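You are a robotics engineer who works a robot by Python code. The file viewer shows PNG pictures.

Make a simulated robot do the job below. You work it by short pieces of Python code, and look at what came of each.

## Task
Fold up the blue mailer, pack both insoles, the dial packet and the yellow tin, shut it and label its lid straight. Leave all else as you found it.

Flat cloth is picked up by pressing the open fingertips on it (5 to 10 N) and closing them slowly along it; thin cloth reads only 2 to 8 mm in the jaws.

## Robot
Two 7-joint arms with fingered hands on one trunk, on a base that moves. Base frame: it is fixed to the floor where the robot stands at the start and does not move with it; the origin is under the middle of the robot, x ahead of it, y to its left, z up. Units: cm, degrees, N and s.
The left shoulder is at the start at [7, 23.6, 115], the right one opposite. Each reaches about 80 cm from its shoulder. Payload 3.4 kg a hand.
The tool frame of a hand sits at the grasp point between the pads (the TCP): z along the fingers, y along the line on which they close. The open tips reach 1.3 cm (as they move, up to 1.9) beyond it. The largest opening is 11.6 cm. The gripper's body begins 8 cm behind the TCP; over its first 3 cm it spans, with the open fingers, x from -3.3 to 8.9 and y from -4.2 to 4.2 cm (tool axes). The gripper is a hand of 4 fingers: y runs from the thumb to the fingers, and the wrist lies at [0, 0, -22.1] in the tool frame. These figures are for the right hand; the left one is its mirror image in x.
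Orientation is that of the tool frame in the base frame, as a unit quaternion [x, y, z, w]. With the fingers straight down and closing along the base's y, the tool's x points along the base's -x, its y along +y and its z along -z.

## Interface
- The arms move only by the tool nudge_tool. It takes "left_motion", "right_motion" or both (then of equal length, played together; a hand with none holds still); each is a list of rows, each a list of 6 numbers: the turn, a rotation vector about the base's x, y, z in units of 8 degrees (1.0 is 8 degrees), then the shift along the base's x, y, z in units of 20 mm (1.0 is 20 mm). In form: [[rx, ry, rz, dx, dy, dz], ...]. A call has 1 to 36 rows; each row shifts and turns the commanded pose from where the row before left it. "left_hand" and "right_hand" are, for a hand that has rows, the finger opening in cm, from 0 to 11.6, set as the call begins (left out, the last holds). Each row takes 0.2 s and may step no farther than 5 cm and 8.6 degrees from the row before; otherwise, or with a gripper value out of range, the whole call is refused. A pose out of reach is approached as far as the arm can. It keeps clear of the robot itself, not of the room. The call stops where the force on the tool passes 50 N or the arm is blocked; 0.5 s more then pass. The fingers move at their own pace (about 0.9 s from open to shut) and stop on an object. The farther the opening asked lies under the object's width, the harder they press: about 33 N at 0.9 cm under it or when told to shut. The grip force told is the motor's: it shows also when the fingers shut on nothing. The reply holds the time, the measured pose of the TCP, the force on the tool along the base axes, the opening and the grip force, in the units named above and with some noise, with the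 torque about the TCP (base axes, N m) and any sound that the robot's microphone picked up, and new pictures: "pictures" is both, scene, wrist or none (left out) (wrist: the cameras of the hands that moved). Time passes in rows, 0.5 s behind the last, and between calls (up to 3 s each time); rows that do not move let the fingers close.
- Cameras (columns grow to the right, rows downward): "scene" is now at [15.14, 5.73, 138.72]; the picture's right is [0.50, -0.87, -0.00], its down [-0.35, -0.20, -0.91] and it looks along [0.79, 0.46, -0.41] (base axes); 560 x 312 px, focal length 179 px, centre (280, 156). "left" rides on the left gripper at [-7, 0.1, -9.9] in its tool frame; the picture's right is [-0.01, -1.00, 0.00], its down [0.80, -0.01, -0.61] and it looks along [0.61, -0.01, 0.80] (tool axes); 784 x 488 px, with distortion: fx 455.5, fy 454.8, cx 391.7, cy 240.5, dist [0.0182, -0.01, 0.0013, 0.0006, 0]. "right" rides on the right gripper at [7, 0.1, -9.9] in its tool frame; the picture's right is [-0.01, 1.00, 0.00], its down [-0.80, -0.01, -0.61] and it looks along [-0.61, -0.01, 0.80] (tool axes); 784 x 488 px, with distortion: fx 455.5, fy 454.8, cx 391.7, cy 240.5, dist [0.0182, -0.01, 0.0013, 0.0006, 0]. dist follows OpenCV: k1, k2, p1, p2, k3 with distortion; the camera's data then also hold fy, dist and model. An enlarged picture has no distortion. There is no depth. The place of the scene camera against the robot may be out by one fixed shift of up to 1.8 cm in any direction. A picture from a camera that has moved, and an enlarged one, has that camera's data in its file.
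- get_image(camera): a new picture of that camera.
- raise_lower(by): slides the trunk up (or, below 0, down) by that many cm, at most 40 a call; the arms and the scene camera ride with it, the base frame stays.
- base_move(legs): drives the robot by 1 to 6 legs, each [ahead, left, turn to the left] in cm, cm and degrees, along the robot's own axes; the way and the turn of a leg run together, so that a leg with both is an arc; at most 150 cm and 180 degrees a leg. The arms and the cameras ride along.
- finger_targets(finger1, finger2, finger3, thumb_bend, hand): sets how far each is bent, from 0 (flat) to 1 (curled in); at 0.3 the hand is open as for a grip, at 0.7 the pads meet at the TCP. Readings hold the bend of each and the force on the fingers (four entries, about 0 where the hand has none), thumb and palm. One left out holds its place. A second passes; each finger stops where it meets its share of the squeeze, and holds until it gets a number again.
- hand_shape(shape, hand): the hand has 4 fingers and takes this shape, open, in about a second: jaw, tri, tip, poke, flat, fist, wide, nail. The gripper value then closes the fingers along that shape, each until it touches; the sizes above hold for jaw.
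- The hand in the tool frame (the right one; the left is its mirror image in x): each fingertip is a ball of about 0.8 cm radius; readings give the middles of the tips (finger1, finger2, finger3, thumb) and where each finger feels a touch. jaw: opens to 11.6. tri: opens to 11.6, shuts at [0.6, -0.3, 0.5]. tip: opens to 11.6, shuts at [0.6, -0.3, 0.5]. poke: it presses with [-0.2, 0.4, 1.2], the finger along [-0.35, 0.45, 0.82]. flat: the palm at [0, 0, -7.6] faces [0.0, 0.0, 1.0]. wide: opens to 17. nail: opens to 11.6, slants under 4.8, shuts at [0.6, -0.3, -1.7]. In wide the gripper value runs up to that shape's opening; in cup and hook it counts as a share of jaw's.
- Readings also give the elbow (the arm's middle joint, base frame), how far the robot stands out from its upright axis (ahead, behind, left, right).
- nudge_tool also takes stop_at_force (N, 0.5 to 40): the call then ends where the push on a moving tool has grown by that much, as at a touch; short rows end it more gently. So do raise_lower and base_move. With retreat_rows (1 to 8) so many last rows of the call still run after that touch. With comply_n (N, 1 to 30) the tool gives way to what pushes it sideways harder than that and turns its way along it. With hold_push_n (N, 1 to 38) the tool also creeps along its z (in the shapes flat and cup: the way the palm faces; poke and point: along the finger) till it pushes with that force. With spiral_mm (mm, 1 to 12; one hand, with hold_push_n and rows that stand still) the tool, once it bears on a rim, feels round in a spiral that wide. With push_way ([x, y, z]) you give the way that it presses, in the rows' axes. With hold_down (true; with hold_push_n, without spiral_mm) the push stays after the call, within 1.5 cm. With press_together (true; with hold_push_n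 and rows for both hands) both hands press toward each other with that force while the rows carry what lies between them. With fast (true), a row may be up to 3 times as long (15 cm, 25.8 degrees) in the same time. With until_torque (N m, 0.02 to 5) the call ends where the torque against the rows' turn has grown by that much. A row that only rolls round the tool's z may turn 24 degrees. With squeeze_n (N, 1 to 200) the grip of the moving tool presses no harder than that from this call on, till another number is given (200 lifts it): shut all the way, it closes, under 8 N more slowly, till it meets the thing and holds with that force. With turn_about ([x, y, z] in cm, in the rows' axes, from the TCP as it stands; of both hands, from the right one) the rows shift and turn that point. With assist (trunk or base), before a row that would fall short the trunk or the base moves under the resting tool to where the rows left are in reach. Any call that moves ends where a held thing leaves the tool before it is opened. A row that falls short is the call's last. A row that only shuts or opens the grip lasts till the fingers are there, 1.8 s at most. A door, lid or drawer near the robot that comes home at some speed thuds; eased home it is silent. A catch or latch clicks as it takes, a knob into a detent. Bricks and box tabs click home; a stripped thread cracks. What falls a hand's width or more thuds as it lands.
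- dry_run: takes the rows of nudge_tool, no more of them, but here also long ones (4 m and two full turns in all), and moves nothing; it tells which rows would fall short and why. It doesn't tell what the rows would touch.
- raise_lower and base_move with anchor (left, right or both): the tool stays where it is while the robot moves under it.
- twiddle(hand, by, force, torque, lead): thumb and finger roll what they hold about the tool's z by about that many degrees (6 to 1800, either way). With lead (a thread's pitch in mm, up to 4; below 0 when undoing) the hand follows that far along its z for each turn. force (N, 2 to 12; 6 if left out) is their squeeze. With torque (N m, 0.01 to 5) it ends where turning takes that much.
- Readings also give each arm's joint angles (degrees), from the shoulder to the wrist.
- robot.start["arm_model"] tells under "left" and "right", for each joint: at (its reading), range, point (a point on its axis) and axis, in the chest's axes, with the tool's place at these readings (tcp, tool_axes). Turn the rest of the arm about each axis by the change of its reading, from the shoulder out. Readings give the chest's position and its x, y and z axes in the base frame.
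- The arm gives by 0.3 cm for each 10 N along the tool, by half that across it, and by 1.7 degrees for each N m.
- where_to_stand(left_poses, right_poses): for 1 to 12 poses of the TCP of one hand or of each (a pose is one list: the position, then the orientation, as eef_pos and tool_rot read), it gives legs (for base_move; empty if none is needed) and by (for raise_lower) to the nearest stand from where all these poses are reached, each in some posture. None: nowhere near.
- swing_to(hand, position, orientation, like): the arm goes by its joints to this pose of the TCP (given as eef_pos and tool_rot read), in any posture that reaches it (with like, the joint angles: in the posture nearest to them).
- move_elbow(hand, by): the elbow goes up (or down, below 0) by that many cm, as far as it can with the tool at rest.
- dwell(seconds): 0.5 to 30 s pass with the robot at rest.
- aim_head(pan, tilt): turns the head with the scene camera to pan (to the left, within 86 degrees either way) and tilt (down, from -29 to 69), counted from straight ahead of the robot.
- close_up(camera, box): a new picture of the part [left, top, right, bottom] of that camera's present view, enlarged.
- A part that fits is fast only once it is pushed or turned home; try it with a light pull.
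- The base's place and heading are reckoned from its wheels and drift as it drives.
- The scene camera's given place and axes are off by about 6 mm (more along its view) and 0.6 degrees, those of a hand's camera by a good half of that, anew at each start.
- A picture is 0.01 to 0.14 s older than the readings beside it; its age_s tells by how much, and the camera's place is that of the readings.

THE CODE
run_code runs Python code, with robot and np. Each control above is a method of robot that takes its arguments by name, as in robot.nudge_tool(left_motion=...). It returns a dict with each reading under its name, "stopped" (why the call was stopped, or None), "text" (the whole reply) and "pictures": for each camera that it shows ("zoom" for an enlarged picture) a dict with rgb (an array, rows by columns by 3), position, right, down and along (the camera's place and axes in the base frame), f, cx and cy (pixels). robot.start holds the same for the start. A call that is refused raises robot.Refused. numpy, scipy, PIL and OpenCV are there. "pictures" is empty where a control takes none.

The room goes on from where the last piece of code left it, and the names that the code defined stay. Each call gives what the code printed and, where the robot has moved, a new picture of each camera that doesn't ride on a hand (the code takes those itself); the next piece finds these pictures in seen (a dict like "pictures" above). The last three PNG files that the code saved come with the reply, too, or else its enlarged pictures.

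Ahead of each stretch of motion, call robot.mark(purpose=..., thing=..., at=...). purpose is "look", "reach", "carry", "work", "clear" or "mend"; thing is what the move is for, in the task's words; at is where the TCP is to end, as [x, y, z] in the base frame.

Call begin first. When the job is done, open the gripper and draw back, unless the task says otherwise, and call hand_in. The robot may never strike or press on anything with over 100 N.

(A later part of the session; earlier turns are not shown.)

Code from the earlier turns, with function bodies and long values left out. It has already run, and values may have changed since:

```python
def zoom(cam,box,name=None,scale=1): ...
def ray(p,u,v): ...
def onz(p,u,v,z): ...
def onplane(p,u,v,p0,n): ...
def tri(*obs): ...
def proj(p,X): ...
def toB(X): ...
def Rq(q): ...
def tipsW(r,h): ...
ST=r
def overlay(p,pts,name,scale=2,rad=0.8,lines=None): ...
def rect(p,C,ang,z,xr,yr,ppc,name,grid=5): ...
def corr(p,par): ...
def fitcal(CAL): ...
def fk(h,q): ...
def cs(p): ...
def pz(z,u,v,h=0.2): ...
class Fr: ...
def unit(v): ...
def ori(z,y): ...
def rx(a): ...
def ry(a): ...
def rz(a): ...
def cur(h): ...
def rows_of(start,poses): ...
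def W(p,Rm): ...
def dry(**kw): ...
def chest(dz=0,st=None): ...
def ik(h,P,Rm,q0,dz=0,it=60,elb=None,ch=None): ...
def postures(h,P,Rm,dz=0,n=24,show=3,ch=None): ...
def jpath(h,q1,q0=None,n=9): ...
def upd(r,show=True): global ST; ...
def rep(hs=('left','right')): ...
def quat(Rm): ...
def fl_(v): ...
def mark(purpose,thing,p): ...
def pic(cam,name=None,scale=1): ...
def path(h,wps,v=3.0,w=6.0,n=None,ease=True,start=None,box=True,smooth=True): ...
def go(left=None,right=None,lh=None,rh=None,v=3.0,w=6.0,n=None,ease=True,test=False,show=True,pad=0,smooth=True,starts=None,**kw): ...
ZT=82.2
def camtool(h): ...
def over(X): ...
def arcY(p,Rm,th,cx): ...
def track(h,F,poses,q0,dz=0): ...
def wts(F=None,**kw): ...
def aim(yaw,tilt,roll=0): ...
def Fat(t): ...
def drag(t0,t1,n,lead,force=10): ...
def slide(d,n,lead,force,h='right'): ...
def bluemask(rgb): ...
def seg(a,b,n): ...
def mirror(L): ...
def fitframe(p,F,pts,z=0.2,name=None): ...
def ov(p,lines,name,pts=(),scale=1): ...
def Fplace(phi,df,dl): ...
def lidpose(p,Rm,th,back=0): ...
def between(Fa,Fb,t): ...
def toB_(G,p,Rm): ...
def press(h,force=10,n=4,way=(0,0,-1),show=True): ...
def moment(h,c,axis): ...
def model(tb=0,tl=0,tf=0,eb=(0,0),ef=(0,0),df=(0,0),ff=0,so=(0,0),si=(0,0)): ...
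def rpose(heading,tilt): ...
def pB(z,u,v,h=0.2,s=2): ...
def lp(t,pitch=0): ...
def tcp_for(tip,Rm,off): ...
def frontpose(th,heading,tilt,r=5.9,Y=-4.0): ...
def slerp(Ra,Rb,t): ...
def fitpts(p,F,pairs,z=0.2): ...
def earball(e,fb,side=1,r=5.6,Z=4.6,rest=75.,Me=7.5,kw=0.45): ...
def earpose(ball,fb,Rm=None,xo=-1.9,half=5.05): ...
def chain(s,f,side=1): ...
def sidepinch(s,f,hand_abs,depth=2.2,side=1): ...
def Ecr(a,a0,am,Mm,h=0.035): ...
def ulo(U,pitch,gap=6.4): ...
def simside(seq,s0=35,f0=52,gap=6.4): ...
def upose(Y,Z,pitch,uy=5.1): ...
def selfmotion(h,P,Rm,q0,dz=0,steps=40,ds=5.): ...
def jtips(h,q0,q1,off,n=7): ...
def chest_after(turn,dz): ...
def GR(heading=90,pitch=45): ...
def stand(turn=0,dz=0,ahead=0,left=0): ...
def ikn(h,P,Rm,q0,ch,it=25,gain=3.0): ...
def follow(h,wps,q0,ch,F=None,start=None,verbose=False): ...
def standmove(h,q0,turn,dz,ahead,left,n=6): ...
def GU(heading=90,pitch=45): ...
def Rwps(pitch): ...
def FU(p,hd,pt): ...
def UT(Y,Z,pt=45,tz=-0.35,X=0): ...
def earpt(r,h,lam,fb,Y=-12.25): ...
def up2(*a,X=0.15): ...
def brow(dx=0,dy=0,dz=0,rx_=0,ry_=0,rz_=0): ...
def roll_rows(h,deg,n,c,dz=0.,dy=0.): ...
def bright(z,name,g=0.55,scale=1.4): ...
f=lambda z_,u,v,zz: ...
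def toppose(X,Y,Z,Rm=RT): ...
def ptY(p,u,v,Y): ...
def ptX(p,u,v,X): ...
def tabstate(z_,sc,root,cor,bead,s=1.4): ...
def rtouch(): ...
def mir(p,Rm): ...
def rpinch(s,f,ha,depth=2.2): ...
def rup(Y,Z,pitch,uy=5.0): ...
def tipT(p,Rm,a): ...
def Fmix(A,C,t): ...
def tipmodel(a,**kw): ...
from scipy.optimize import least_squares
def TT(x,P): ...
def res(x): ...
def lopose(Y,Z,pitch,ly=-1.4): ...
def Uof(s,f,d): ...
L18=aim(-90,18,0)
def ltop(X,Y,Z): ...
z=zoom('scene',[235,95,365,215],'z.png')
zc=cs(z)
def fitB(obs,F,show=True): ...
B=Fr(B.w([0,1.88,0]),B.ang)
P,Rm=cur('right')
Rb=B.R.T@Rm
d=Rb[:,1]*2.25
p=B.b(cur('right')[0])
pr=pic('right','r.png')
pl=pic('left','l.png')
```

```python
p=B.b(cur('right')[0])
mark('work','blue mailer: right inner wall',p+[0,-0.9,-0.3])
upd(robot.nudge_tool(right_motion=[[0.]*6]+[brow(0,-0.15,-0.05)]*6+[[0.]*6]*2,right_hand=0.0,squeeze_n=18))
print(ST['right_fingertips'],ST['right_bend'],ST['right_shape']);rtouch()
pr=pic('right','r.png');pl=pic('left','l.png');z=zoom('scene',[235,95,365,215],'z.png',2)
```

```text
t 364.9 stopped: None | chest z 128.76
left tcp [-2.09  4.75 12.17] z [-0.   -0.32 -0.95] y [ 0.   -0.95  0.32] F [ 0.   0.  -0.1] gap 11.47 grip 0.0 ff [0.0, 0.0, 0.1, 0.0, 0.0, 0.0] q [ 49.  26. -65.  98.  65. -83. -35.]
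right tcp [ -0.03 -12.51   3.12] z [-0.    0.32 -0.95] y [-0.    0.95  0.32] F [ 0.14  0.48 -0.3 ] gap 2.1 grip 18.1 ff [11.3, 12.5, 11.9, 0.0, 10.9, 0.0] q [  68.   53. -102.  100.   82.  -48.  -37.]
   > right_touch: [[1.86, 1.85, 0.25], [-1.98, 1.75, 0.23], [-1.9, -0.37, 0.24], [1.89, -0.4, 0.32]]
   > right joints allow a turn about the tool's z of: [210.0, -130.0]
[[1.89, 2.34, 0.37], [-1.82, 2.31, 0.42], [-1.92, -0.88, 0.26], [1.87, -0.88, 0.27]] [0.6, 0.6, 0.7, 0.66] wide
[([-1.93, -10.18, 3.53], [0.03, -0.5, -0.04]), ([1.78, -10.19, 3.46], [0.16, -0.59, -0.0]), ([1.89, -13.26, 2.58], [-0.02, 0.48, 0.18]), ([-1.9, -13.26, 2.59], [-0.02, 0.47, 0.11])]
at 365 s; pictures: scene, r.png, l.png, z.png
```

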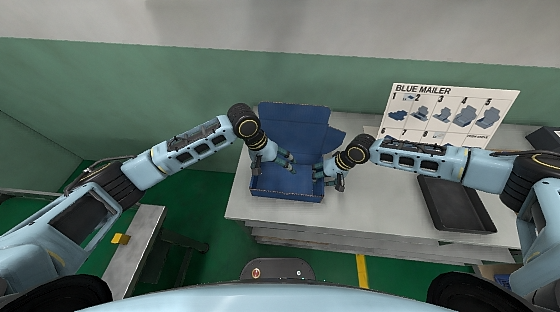

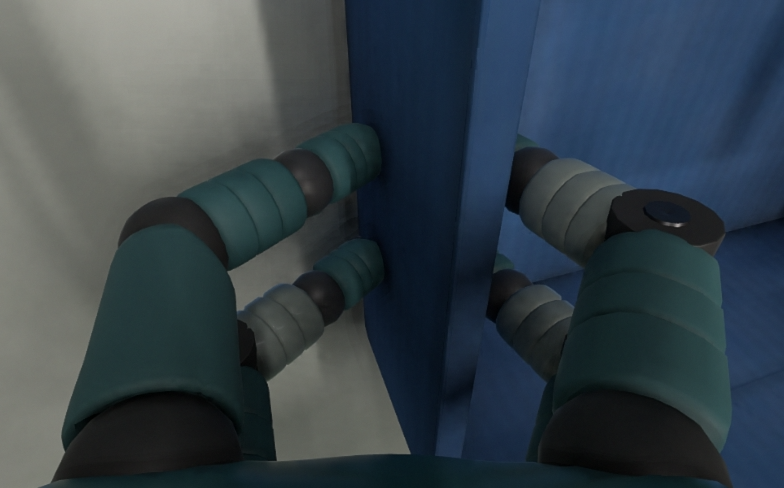

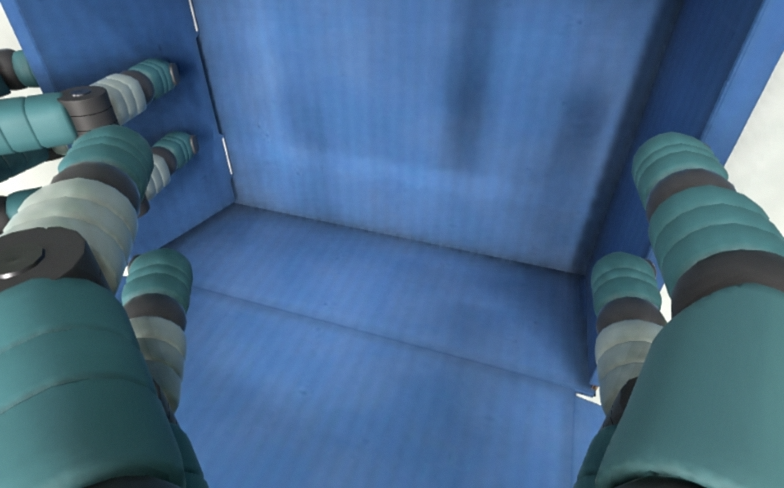

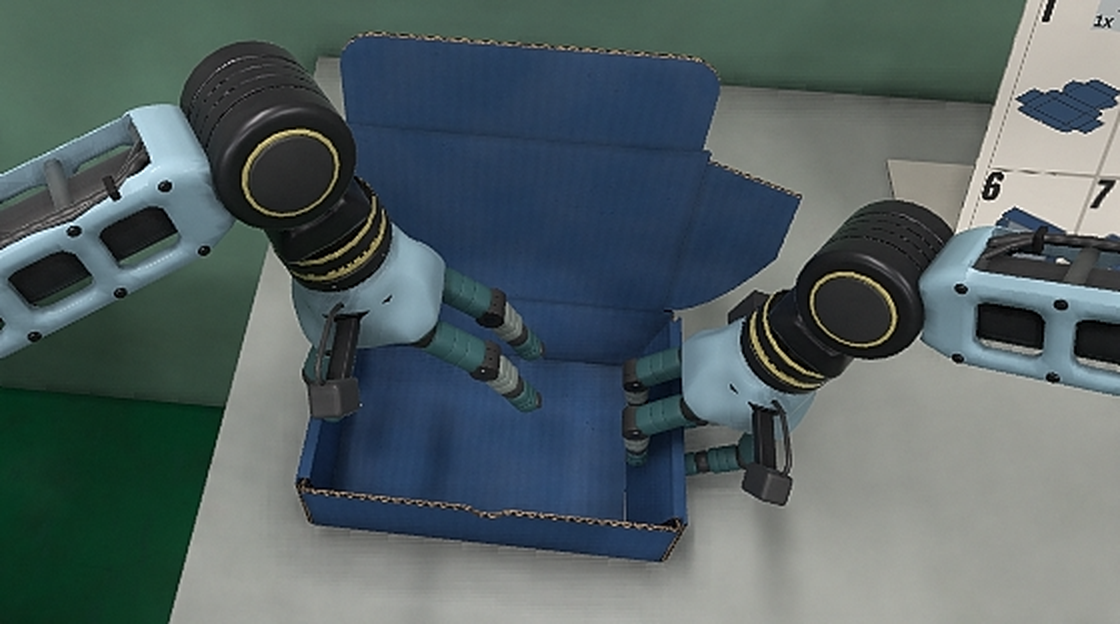

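```python
z1=zoom('left',[130,90,330,270],'z1.png',1.4)
z2=zoom('left',[0,0,260,200],'z2.png',1.4)
z3=zoom('right',[330,200,600,488],'z3.png',1.4)
for uv in ((482,0),(462,200),(437,455),(543,0),(515,180),(465,455)):
    print(uv,B.b(onz(pr,*uv,ZT+7.7)).round(2),B.b(onz(pr,*uv,ZT+8.2)).round(2))
for uv in ((345,0),(355,200),(366,332)):
    print(uv,B.b(onz(pr,*uv,ZT+0.1)).round(2))
for uv in ((222,138),(231,173),(190,0),(198,30),(236,204)):
    print(uv,B.b(onz(pl,*uv,ZT+0.35)).round(2))
```

```text
(482, 0) [ -6.04 -13.     7.7 ] [ -6.14 -13.27   8.2 ]
(462, 200) [ -3.55 -12.99   7.7 ] [ -3.91 -13.26   8.2 ]
(437, 455) [  3.36 -12.98   7.7 ] [  2.28 -13.25   8.2 ]
(543, 0) [ -5.99 -12.24   7.7 ] [ -6.09 -12.6    8.2 ]
(515, 180) [ -3.72 -12.18   7.7 ] [ -4.05 -12.54   8.2 ]
(465, 455) [  3.83 -12.22   7.7 ] [  2.7  -12.58   8.2 ]
(345, 0) [ -4.84 -12.65   0.1 ]
(355, 200) [  1.02 -12.73   0.1 ]
(366, 332) [  7.46 -12.64   0.1 ]
(222, 138) [  2.81 -10.25   0.35]
(231, 173) [  5.2  -10.18   0.35]
(190, 0) [ -4.7  -10.24   0.35]
(198, 30) [ -3.29 -10.18   0.35]
(236, 204) [  7.59 -10.36   0.35]
at 365 s; pictures: z1.png, z2.png, z3.png
```

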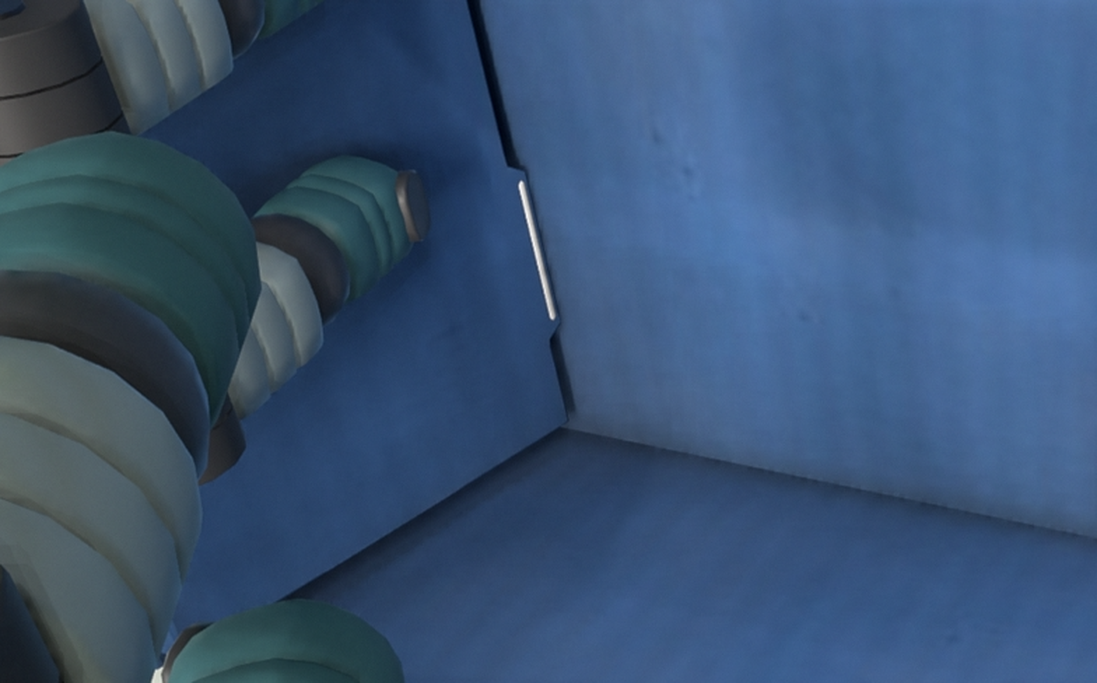

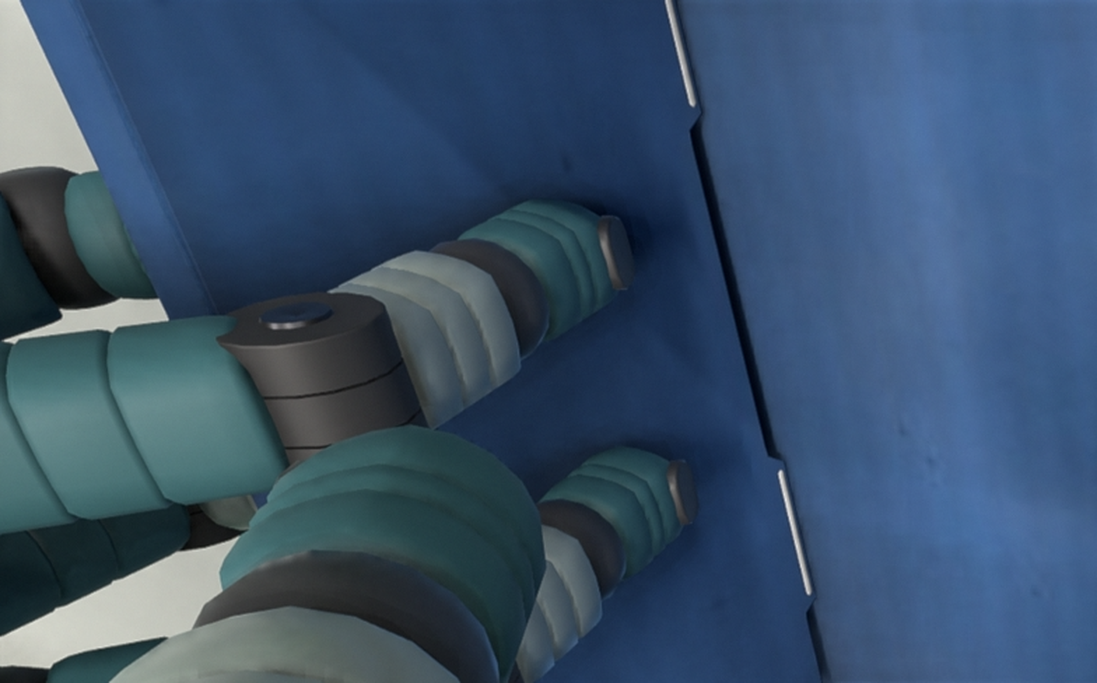

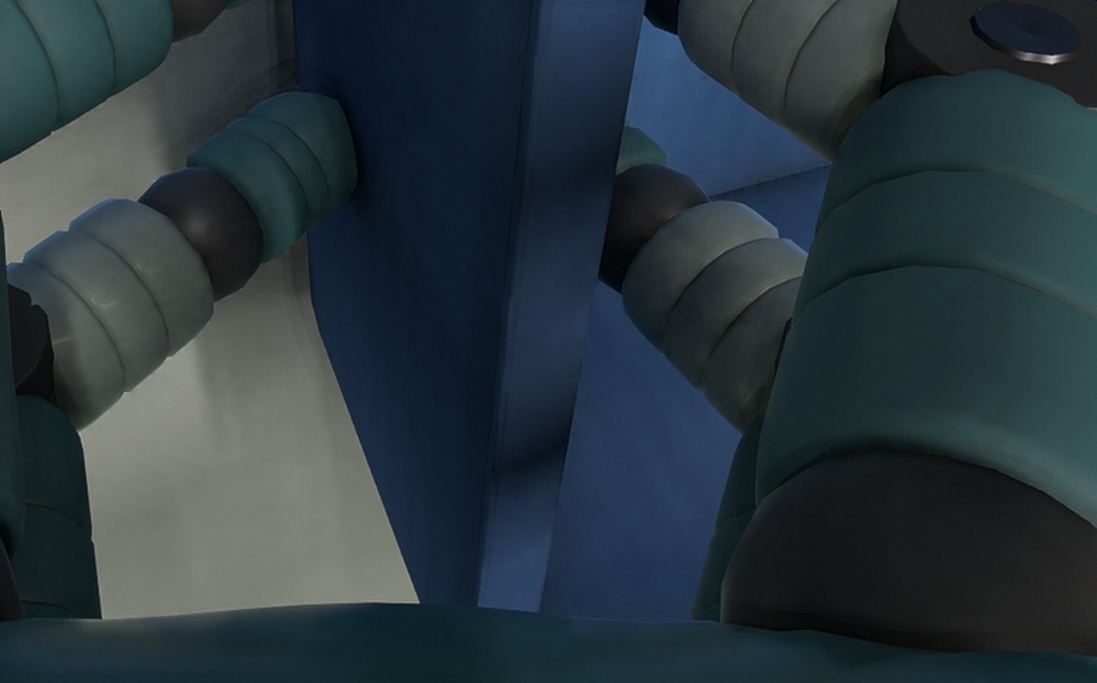

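```python
upd(robot.nudge_tool(right_motion=[[0.]*6]*6,right_hand=0.0,squeeze_n=28))
print(ST['right_fingertips'],ST['right_bend'],ST['right_shape']);rtouch()
pr=pic('right','r.png');pl=pic('left');z1=zoom('left',[130,90,330,270],'z1.png',1.4)
```

```text
t 366.2 stopped: None | chest z 128.76
left tcp [-2.09  4.75 12.17] z [-0.   -0.32 -0.95] y [ 0.   -0.95  0.32] F [-0.33  0.3   0.3 ] gap 11.47 grip 0.0 ff [0.0, 0.1, 0.1, 0.0, 0.0, 0.0] q [ 49.  26. -65.  98.  65. -83. -35.]
right tcp [ -0.03 -12.53   3.11] z [-0.    0.32 -0.95] y [-0.    0.95  0.32] F [0.48 1.32 1.4 ] gap 1.76 grip 27.7 ff [15.1, 18.7, 18.7, 0.0, 15.2, 0.0] q [  68.   53. -102.  100.   82.  -48.  -37.]
   > right_touch: [[1.84, 1.06, 0.0], [-1.94, 1.07, 0.0], [-1.91, 0.03, 0.13], [1.97, -0.02, 0.05]]
   > right joints allow a turn about the tool's z of: [210.0, -130.0]
[[1.87, 1.52, 0.09], [-1.89, 1.44, 0.21], [-1.93, -0.34, 0.02], [1.88, -0.37, -0.05]] [0.66, 0.66, 0.73, 0.68] wide
[([-1.9, -11.06, 3.51], [0.03, -0.46, -0.06]), ([1.86, -11.09, 3.37], [0.05, -0.42, 0.08]), ([1.9, -12.83, 2.98], [-0.02, 0.39, 0.01]), ([-1.91, -12.9, 3.04], [-0.09, 0.36, 0.02])]
at 366 s; pictures: scene, r.png, z1.png
```

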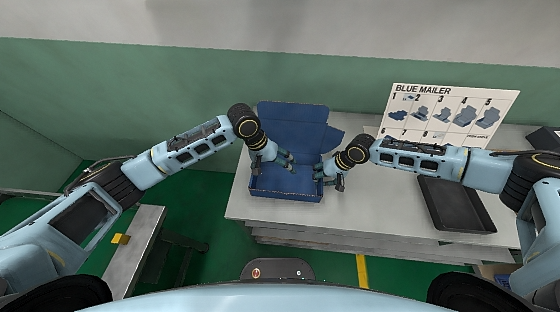

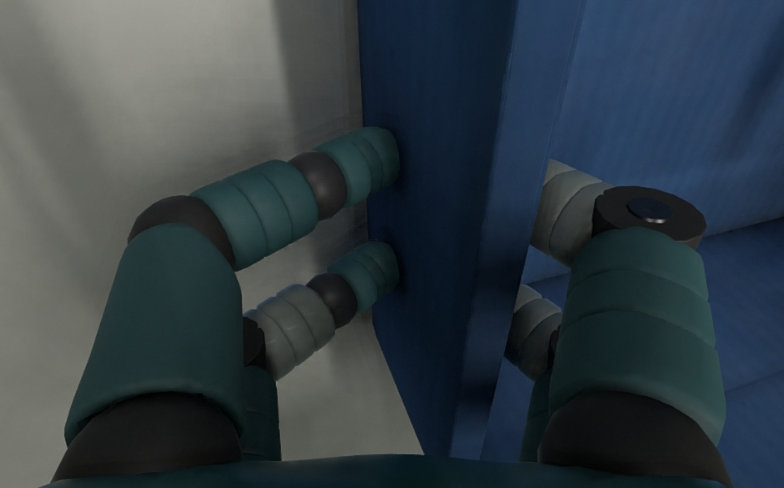

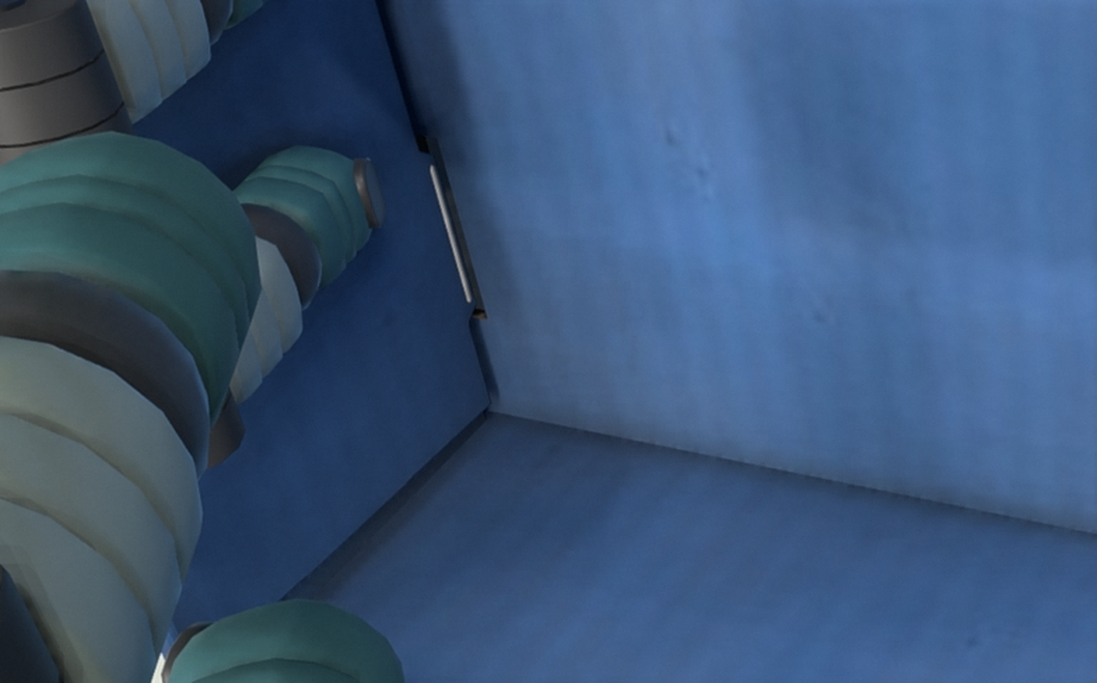

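```python
P,Rm=cur('right');p=B.b(P);Rb=B.R.T@Rm
upd(robot.nudge_tool(right_motion=[brow(0,-0.1,-0.1)]*3,right_hand=0.0,squeeze_n=6));rtouch()
tgt=ltop(-5.8,11.4,10.2)
mark('reach','blue mailer: top of right wall',tgt[0])
go(left=[(np.array([-3.8,0.5,12.2]),L18),tgt],v=2.0)
pr=pic('right','r.png');pl=pic('left','l.png');z=zoom('scene',[235,95,365,215],'z.png',2)
```

```text
t 367.5 stopped: None | chest z 128.76
left tcp [-2.1   4.76 12.17] z [-0.   -0.32 -0.95] y [ 0.   -0.95  0.32] F [0.03 0.1  0.  ] gap 11.47 grip 0.1 ff [0.0, 0.1, 0.0, 0.1, 0.0, 0.0] q [ 49.  26. -65.  98.  65. -83. -35.]
right tcp [ -0.09 -12.88   2.83] z [-0.    0.32 -0.95] y [-0.    0.95  0.32] F [-0.51  0.04  2.2 ] gap 1.37 grip 6.6 ff [1.9, 2.7, 3.6, 0.0, 1.2, 0.0] q [  67.   53. -102.  100.   82.  -47.  -38.]
   > right_touch: [[1.94, 1.12, -0.03], [-1.94, 1.36, 0.07], [-1.89, 0.24, 0.33], [1.87, 0.11, 0.45]]
   > right joints allow a turn about the tool's z of: [210.0, -130.0]
[([-1.96, -10.96, 3.18], [-0.07, -0.88, 0.04]), ([1.82, -10.97, 3.2], [0.03, -0.6, 0.01]), ([1.82, -13.18, 2.61], [-0.02, 0.64, -0.01]), ([-2.01, -13.29, 2.53], [0.05, 0.66, -0.09])]
t 369.5 stopped: None | chest z 128.76
left tcp [-5.77 -5.24  8.7 ] z [ 0.   -0.31 -0.95] y [-0.01 -0.95  0.31] F [ 0.55 -0.26 -0.1 ] gap 11.47 grip 0.0 ff [0.0, 0.0, 0.0, 0.1, 0.0, 0.1] q [ 47.  11. -73.  92.  55. -80. -26.]
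right tcp [ -0.09 -12.91   2.85] z [-0.    0.32 -0.95] y [-0.    0.95  0.32] F [-0.17  0.15  2.7 ] gap 1.24 grip 6.3 ff [1.4, 2.3, 3.0, 0.0, 1.0, 0.0] q [  67.   53. -102.  100.   82.  -47.  -38.]
   > right_touch: [[1.87, 1.28, 0.15], [-1.95, 1.34, 0.12], [-1.83, 0.23, 0.28], [2.0, 0.13, 0.46]]
   > left joints allow a turn about the tool's z of: [150.0, -180.0]
at 369 s; pictures: scene, r.png, l.png, z.png
```

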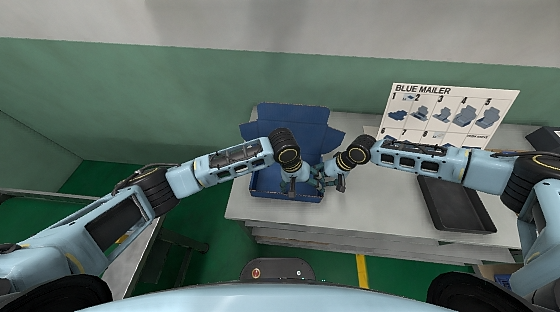

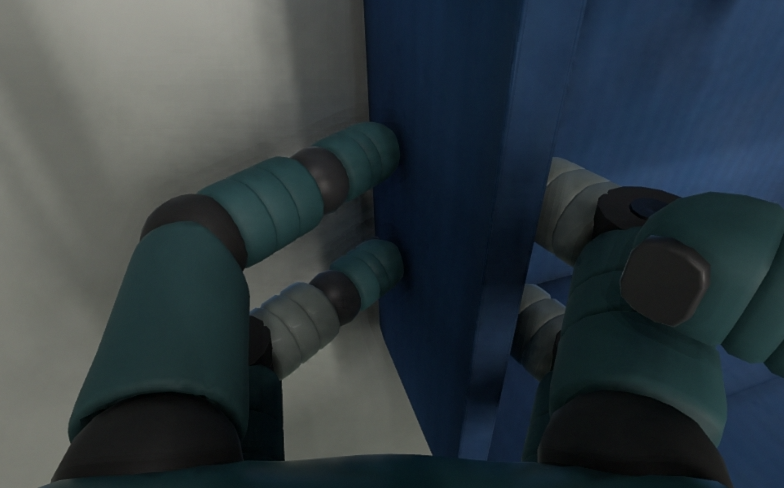

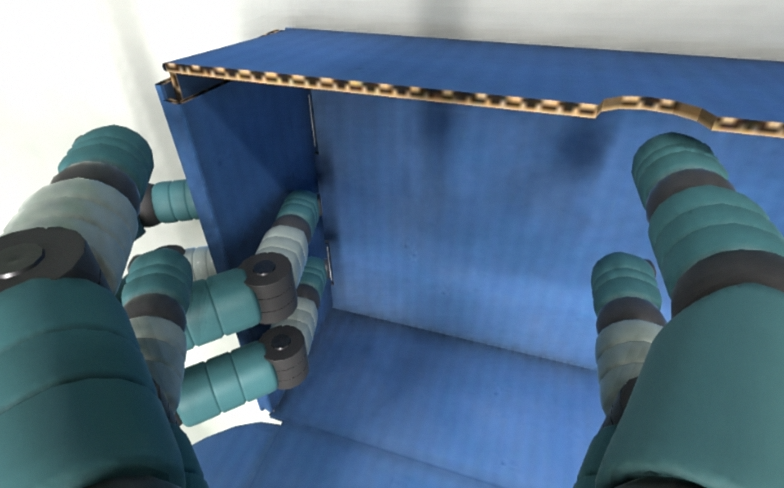

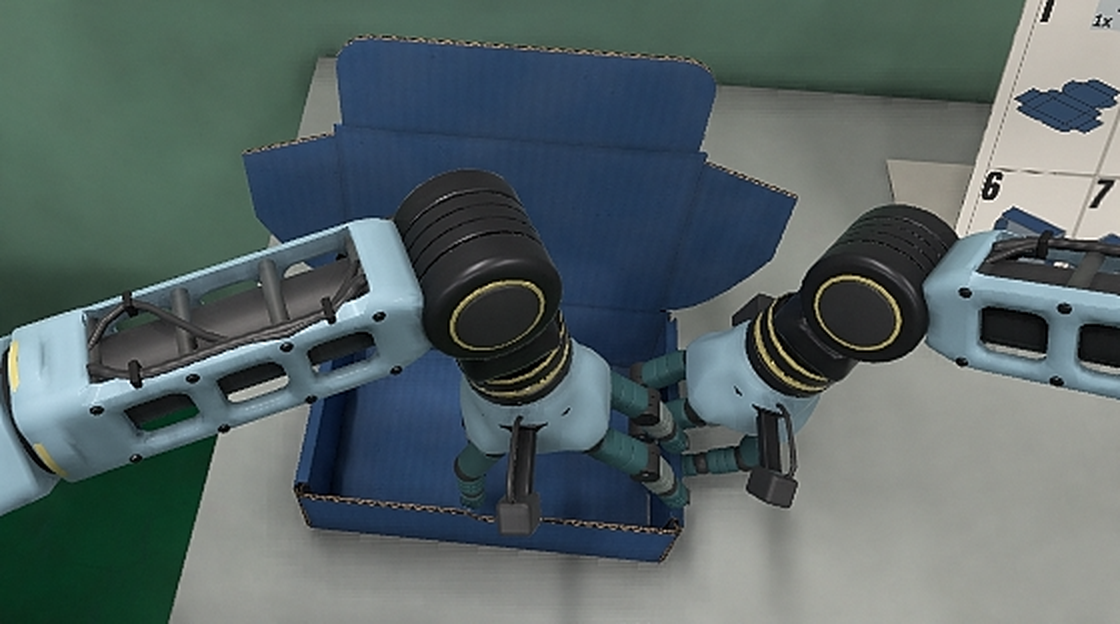

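```python
print(B.b(tipsW(ST,'left')).round(2))
for uv in ((166,68),(400,90),(600,110),(784,130)):
    print('front top',B.b(onz(pl,*uv,ZT+7.45)).round(2))
for uv in ((283,29),(784,60)):
    print('front bottom',B.b(onz(pl,*uv,ZT+0.1)).round(2))
for uv in ((523,0),(500,200),(458,455),(586,0),(545,200),(490,455)):
    print(uv,B.b(onz(pr,*uv,ZT+7.6)).round(2),B.b(onz(pr,*uv,ZT+8.0)).round(2))
for uv in ((365,0),(374,200),(382,330)):
    print(uv,B.b(onz(pr,*uv,ZT+0.1)).round(2))
z1=zoom('left',[130,40,260,140],'z1.png',1.4)
z2=zoom('left',[260,80,400,200],'z2.png',1.4)
z3=zoom('right',[440,0,640,160],'z3.png',1.4)
```

```text
[[ -7.64 -11.63  10.38]
 [ -3.89 -11.65  10.22]
 [ -3.81   0.89   6.18]
 [ -7.49   0.93   6.27]]
front top [ -8.85 -12.15   7.45]
front top [-8.96 -5.34  7.45]
front top [-8.99 -0.82  7.45]
front top [-8.98  2.58  7.45]
front bottom [ -8.27 -12.59   0.1 ]
front bottom [-8.52  4.94  0.1 ]
(523, 0) [ -6.12 -13.07   7.6 ] [ -6.2  -13.33   8.  ]
(500, 200) [ -3.61 -12.95   7.6 ] [ -3.91 -13.22   8.  ]
(458, 455) [  3.31 -12.98   7.6 ] [  2.42 -13.25   8.  ]
(586, 0) [ -6.07 -12.27   7.6 ] [ -6.15 -12.6    8.  ]
(545, 200) [ -3.45 -12.19   7.6 ] [ -3.76 -12.53   8.  ]
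(490, 455) [  3.88 -12.08   7.6 ] [  2.93 -12.43   8.  ]
(365, 0) [ -4.92 -12.67   0.1 ]
(374, 200) [  0.92 -12.62   0.1 ]
(382, 330) [  7.25 -12.48   0.1 ]
at 369 s; pictures: z1.png, z2.png, z3.png
```

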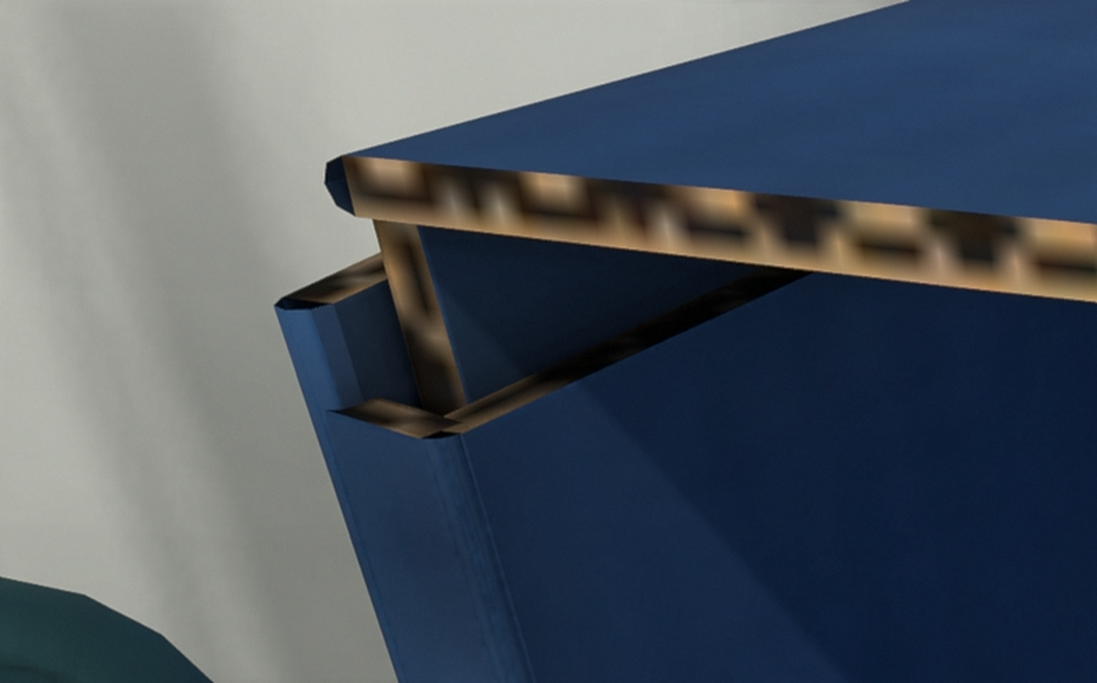

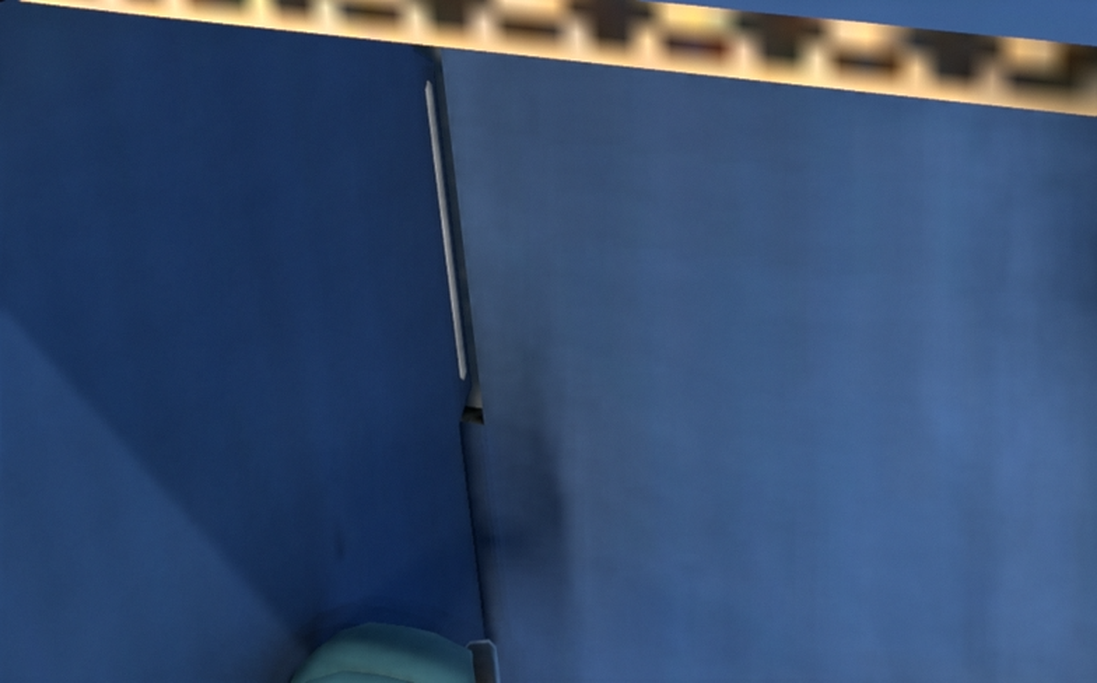

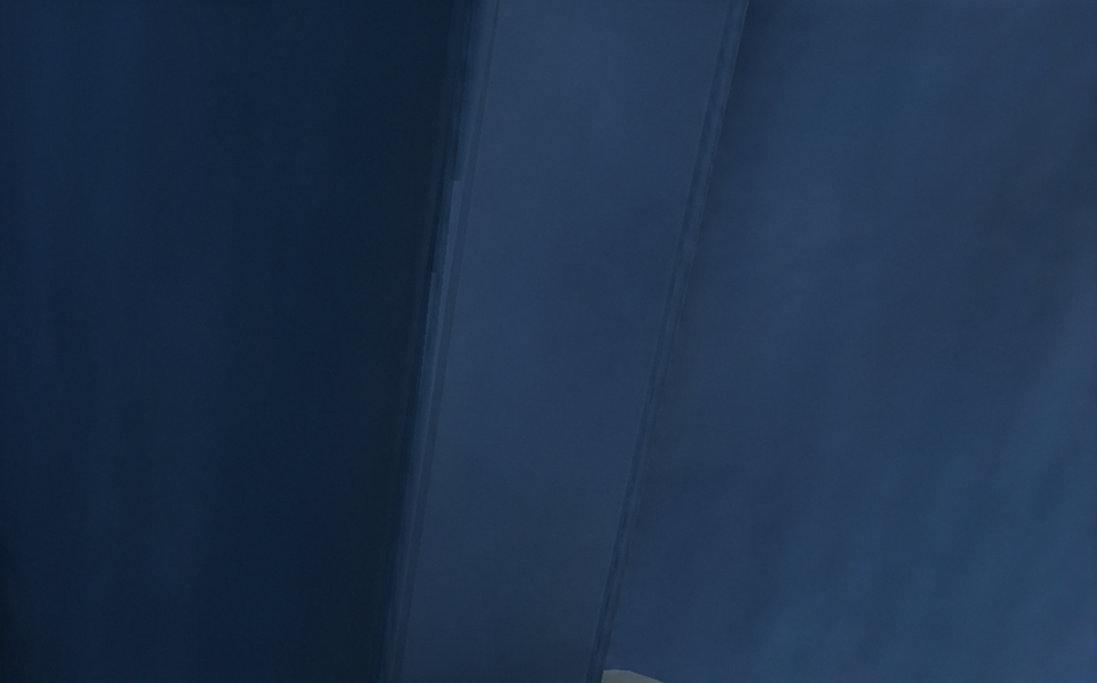

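```python
def planeof(p,a,b):
    o,d1=ray(p,*a);_,d2=ray(p,*b);return o,unit(np.cross(d1,d2))
o,n=planeof(z3,(748/1.4,0),(613/1.4,668/1.4))
print('ridge inner edge',B.b(onplane(z1,462/1.4,436/1.4,o,n)).round(2))
o,n=planeof(z3,(455/1.4,0),(380/1.4,680/1.4))
print('outer top edge',B.b(onplane(z1,277/1.4,305/1.4,o,n)).round(2))
for X in (-7.6,-7.8): print('ridge',ptX(z1,440/1.4,436/1.4,X).round(2),'in',ptX(z1,462/1.4,436/1.4,X).round(2),'strip root',ptX(z1,330/1.4,410/1.4,X).round(2))
for X in (-8.1,-8.3): print('outer',ptX(z1,277/1.4,305/1.4,X).round(2))
print(B.b(z1['position']),B.b(pr['position']))
```

```text
ridge inner edge [ -7.79 -12.08   7.31]
outer top edge [ -8.23 -12.97   7.2 ]
ridge [ -7.6  -12.55   6.93] in [ -7.6  -12.46   6.9 ] strip root [ -7.6  -13.25   6.81]
ridge [ -7.8  -12.15   7.36] in [ -7.8  -12.06   7.33] strip root [ -7.8  -12.82   7.24]
outer [ -8.1  -13.28   6.89]
outer [ -8.3  -12.81   7.36]
[-12.77  -2.19  17.94] [ -7.03 -16.1   12.22]
at 369 s; pictures: none, as the robot has not moved
```

```python
T=np.vstack([tipsW(ST,'left'),tipsW(ST,'right')])
overlay(pl,T,'lo.png',scale=2,rad=0.8)
overlay(pr,T,'ro.png',scale=2,rad=0.8)
```

```text
at 369 s; pictures: lo.png, ro.png
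```

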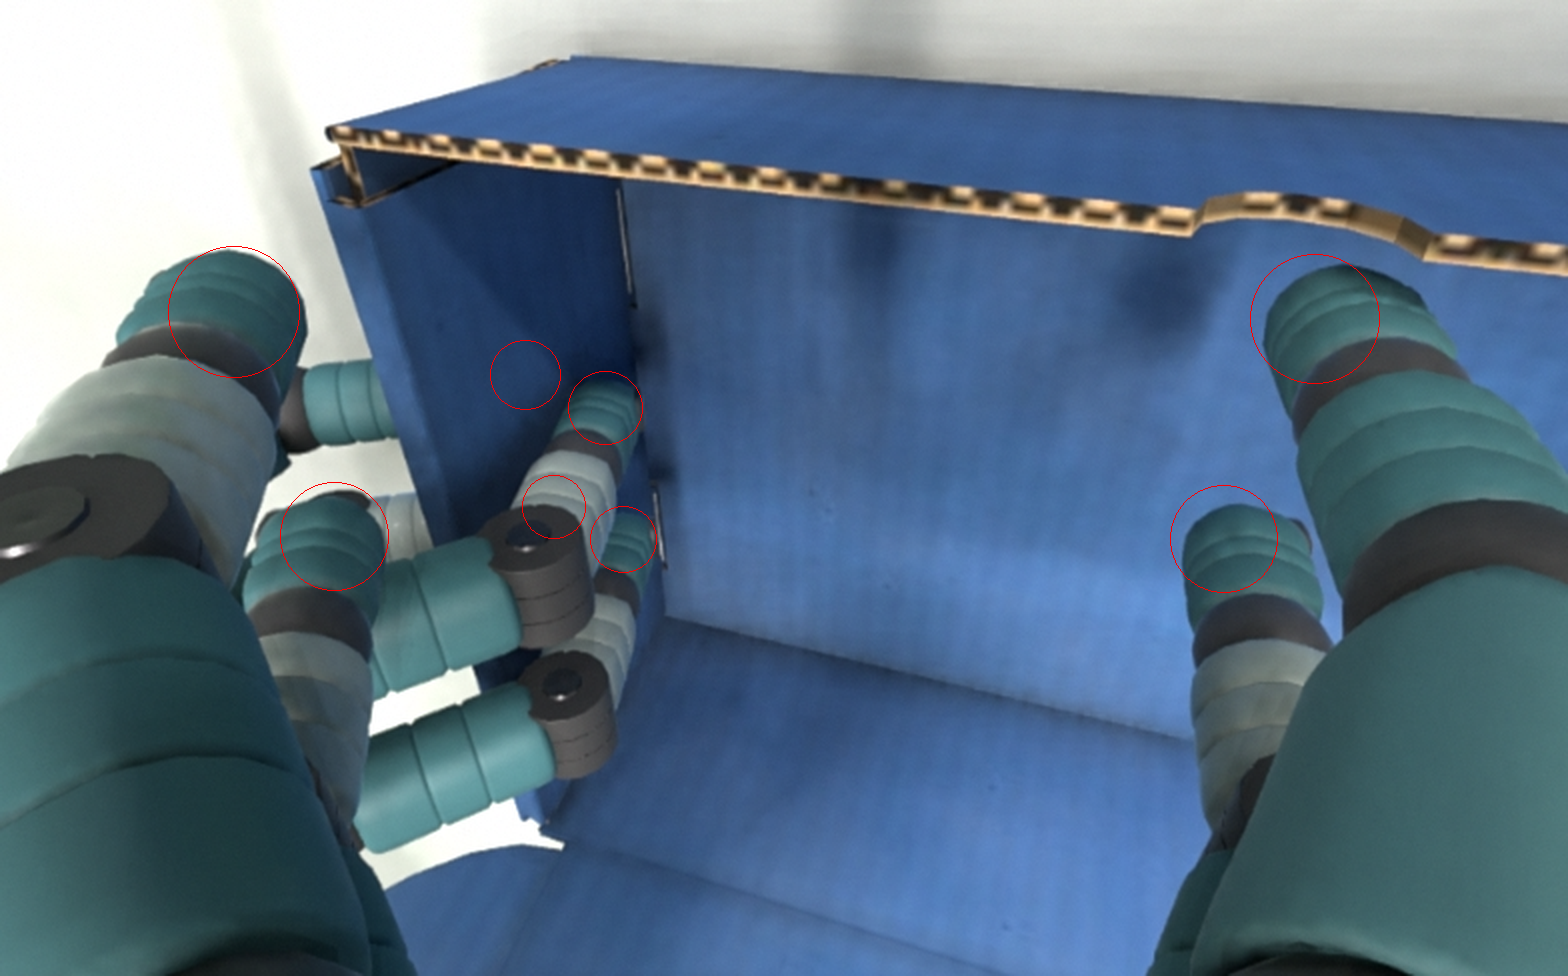

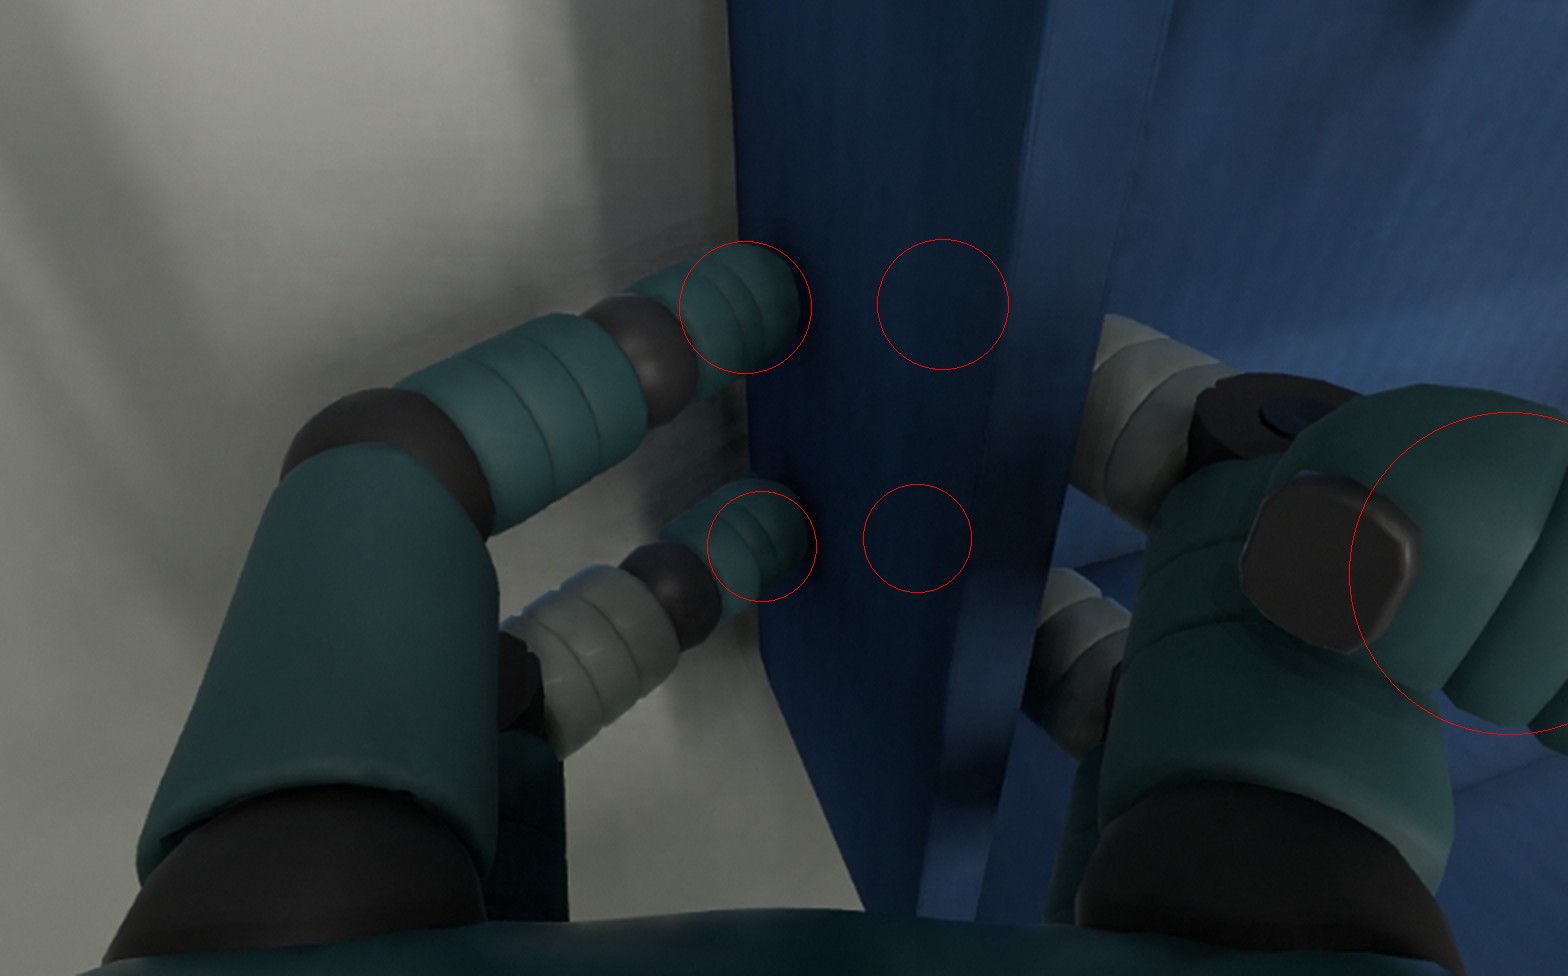

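```python
tgt=ltop(-5.8,12.35,8.7)
mark('work','blue mailer: top of right wall',tgt[0]+[0,0.6,-2.0])
go(left=[ltop(-5.8,12.2,9.6),tgt],n=4)
print(B.b(tipsW(ST,'left')).round(2))
upd(robot.nudge_tool(left_motion=[brow(0,0.03,-0.24)]*2+[brow(0,0.067,-0.24)]*5,stop_at_force=25))
print(B.b(tipsW(ST,'left')).round(2));rtouch()
pr=pic('right','r.png');pl=pic('left','l.png');z2=zoom('left',[260,60,400,200],'z2.png',1.4)
```

```text
t 370.7 stopped: None | chest z 128.76
left tcp [-5.9  -5.88  7.01] z [ 0.   -0.3  -0.95] y [-0.   -0.95  0.3 ] F [ 0.17 -0.15  0.8 ] gap 11.47 grip 0.1 ff [0.0, 0.1, 0.0, 0.0, 0.1, 0.1] q [ 46.  10. -74.  90.  54. -78. -26.]
right tcp [ -0.09 -12.91   2.85] z [-0.    0.32 -0.95] y [-0.    0.95  0.32] F [-0.44 -0.08  2.2 ] gap 1.24 grip 5.5 ff [1.6, 2.5, 2.9, 0.1, 1.1, 0.1] q [  67.   53. -102.  100.   82.  -47.  -38.]
   > right_touch: [[1.87, 1.3, 0.11], [-1.94, 1.38, 0.14], [-1.84, 0.19, 0.31], [1.83, 0.14, 0.52]]
   > left joints allow a turn about the tool's z of: [150.0, -180.0]
[[ -7.74 -12.28   8.68]
 [ -3.99 -12.28   8.52]
 [ -3.98   0.27   4.5 ]
 [ -7.66   0.29   4.59]]
t 372.8 stopped: None | chest z 128.71
left tcp [-5.8  -5.57  6.04] z [ 0.01 -0.34 -0.94] y [-0.   -0.94  0.34] F [-0.3  -0.33 13.8 ] gap 11.54 grip 0.1 ff [7.0, 6.9, 0.0, 0.0, 0.0, 0.0] q [ 44.  11. -74.  89.  54. -75. -28.]
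right tcp [ -0.11 -12.91   2.84] z [-0.    0.32 -0.95] y [-0.    0.95  0.32] F [ 0.5  -1.18  1.8 ] gap 1.24 grip 5.6 ff [1.3, 2.3, 3.5, 0.0, 1.3, 0.0] q [  67.   53. -102.   99.   82.  -47.  -38.]
   > left_touch: [[-1.93, 6.71, 0.74], [1.94, 6.72, 0.83], -, -]
   > right_touch: [[1.92, 1.15, 0.12], [-1.93, 1.28, 0.09], [-1.87, 0.15, 0.27], [1.89, 0.07, 0.48]]
   > left joints allow a turn about the tool's z of: [150.0, -180.0]
   > heard: click, click
[[ -7.79 -12.33   8.04]
 [ -3.85 -12.24   8.22]
 [ -3.87   0.5    3.32]
 [ -7.55   0.51   3.39]]
[([-1.99, -10.98, 3.19], [-0.05, -0.8, -0.09]), ([1.79, -10.99, 3.21], [0.02, -0.67, -0.04]), ([1.8, -13.21, 2.62], [-0.04, 0.53, 0.01]), ([-2.03, -13.32, 2.54], [0.03, 0.63, -0.13])]
at 373 s; pictures: scene, r.png, l.png, z2.png
```

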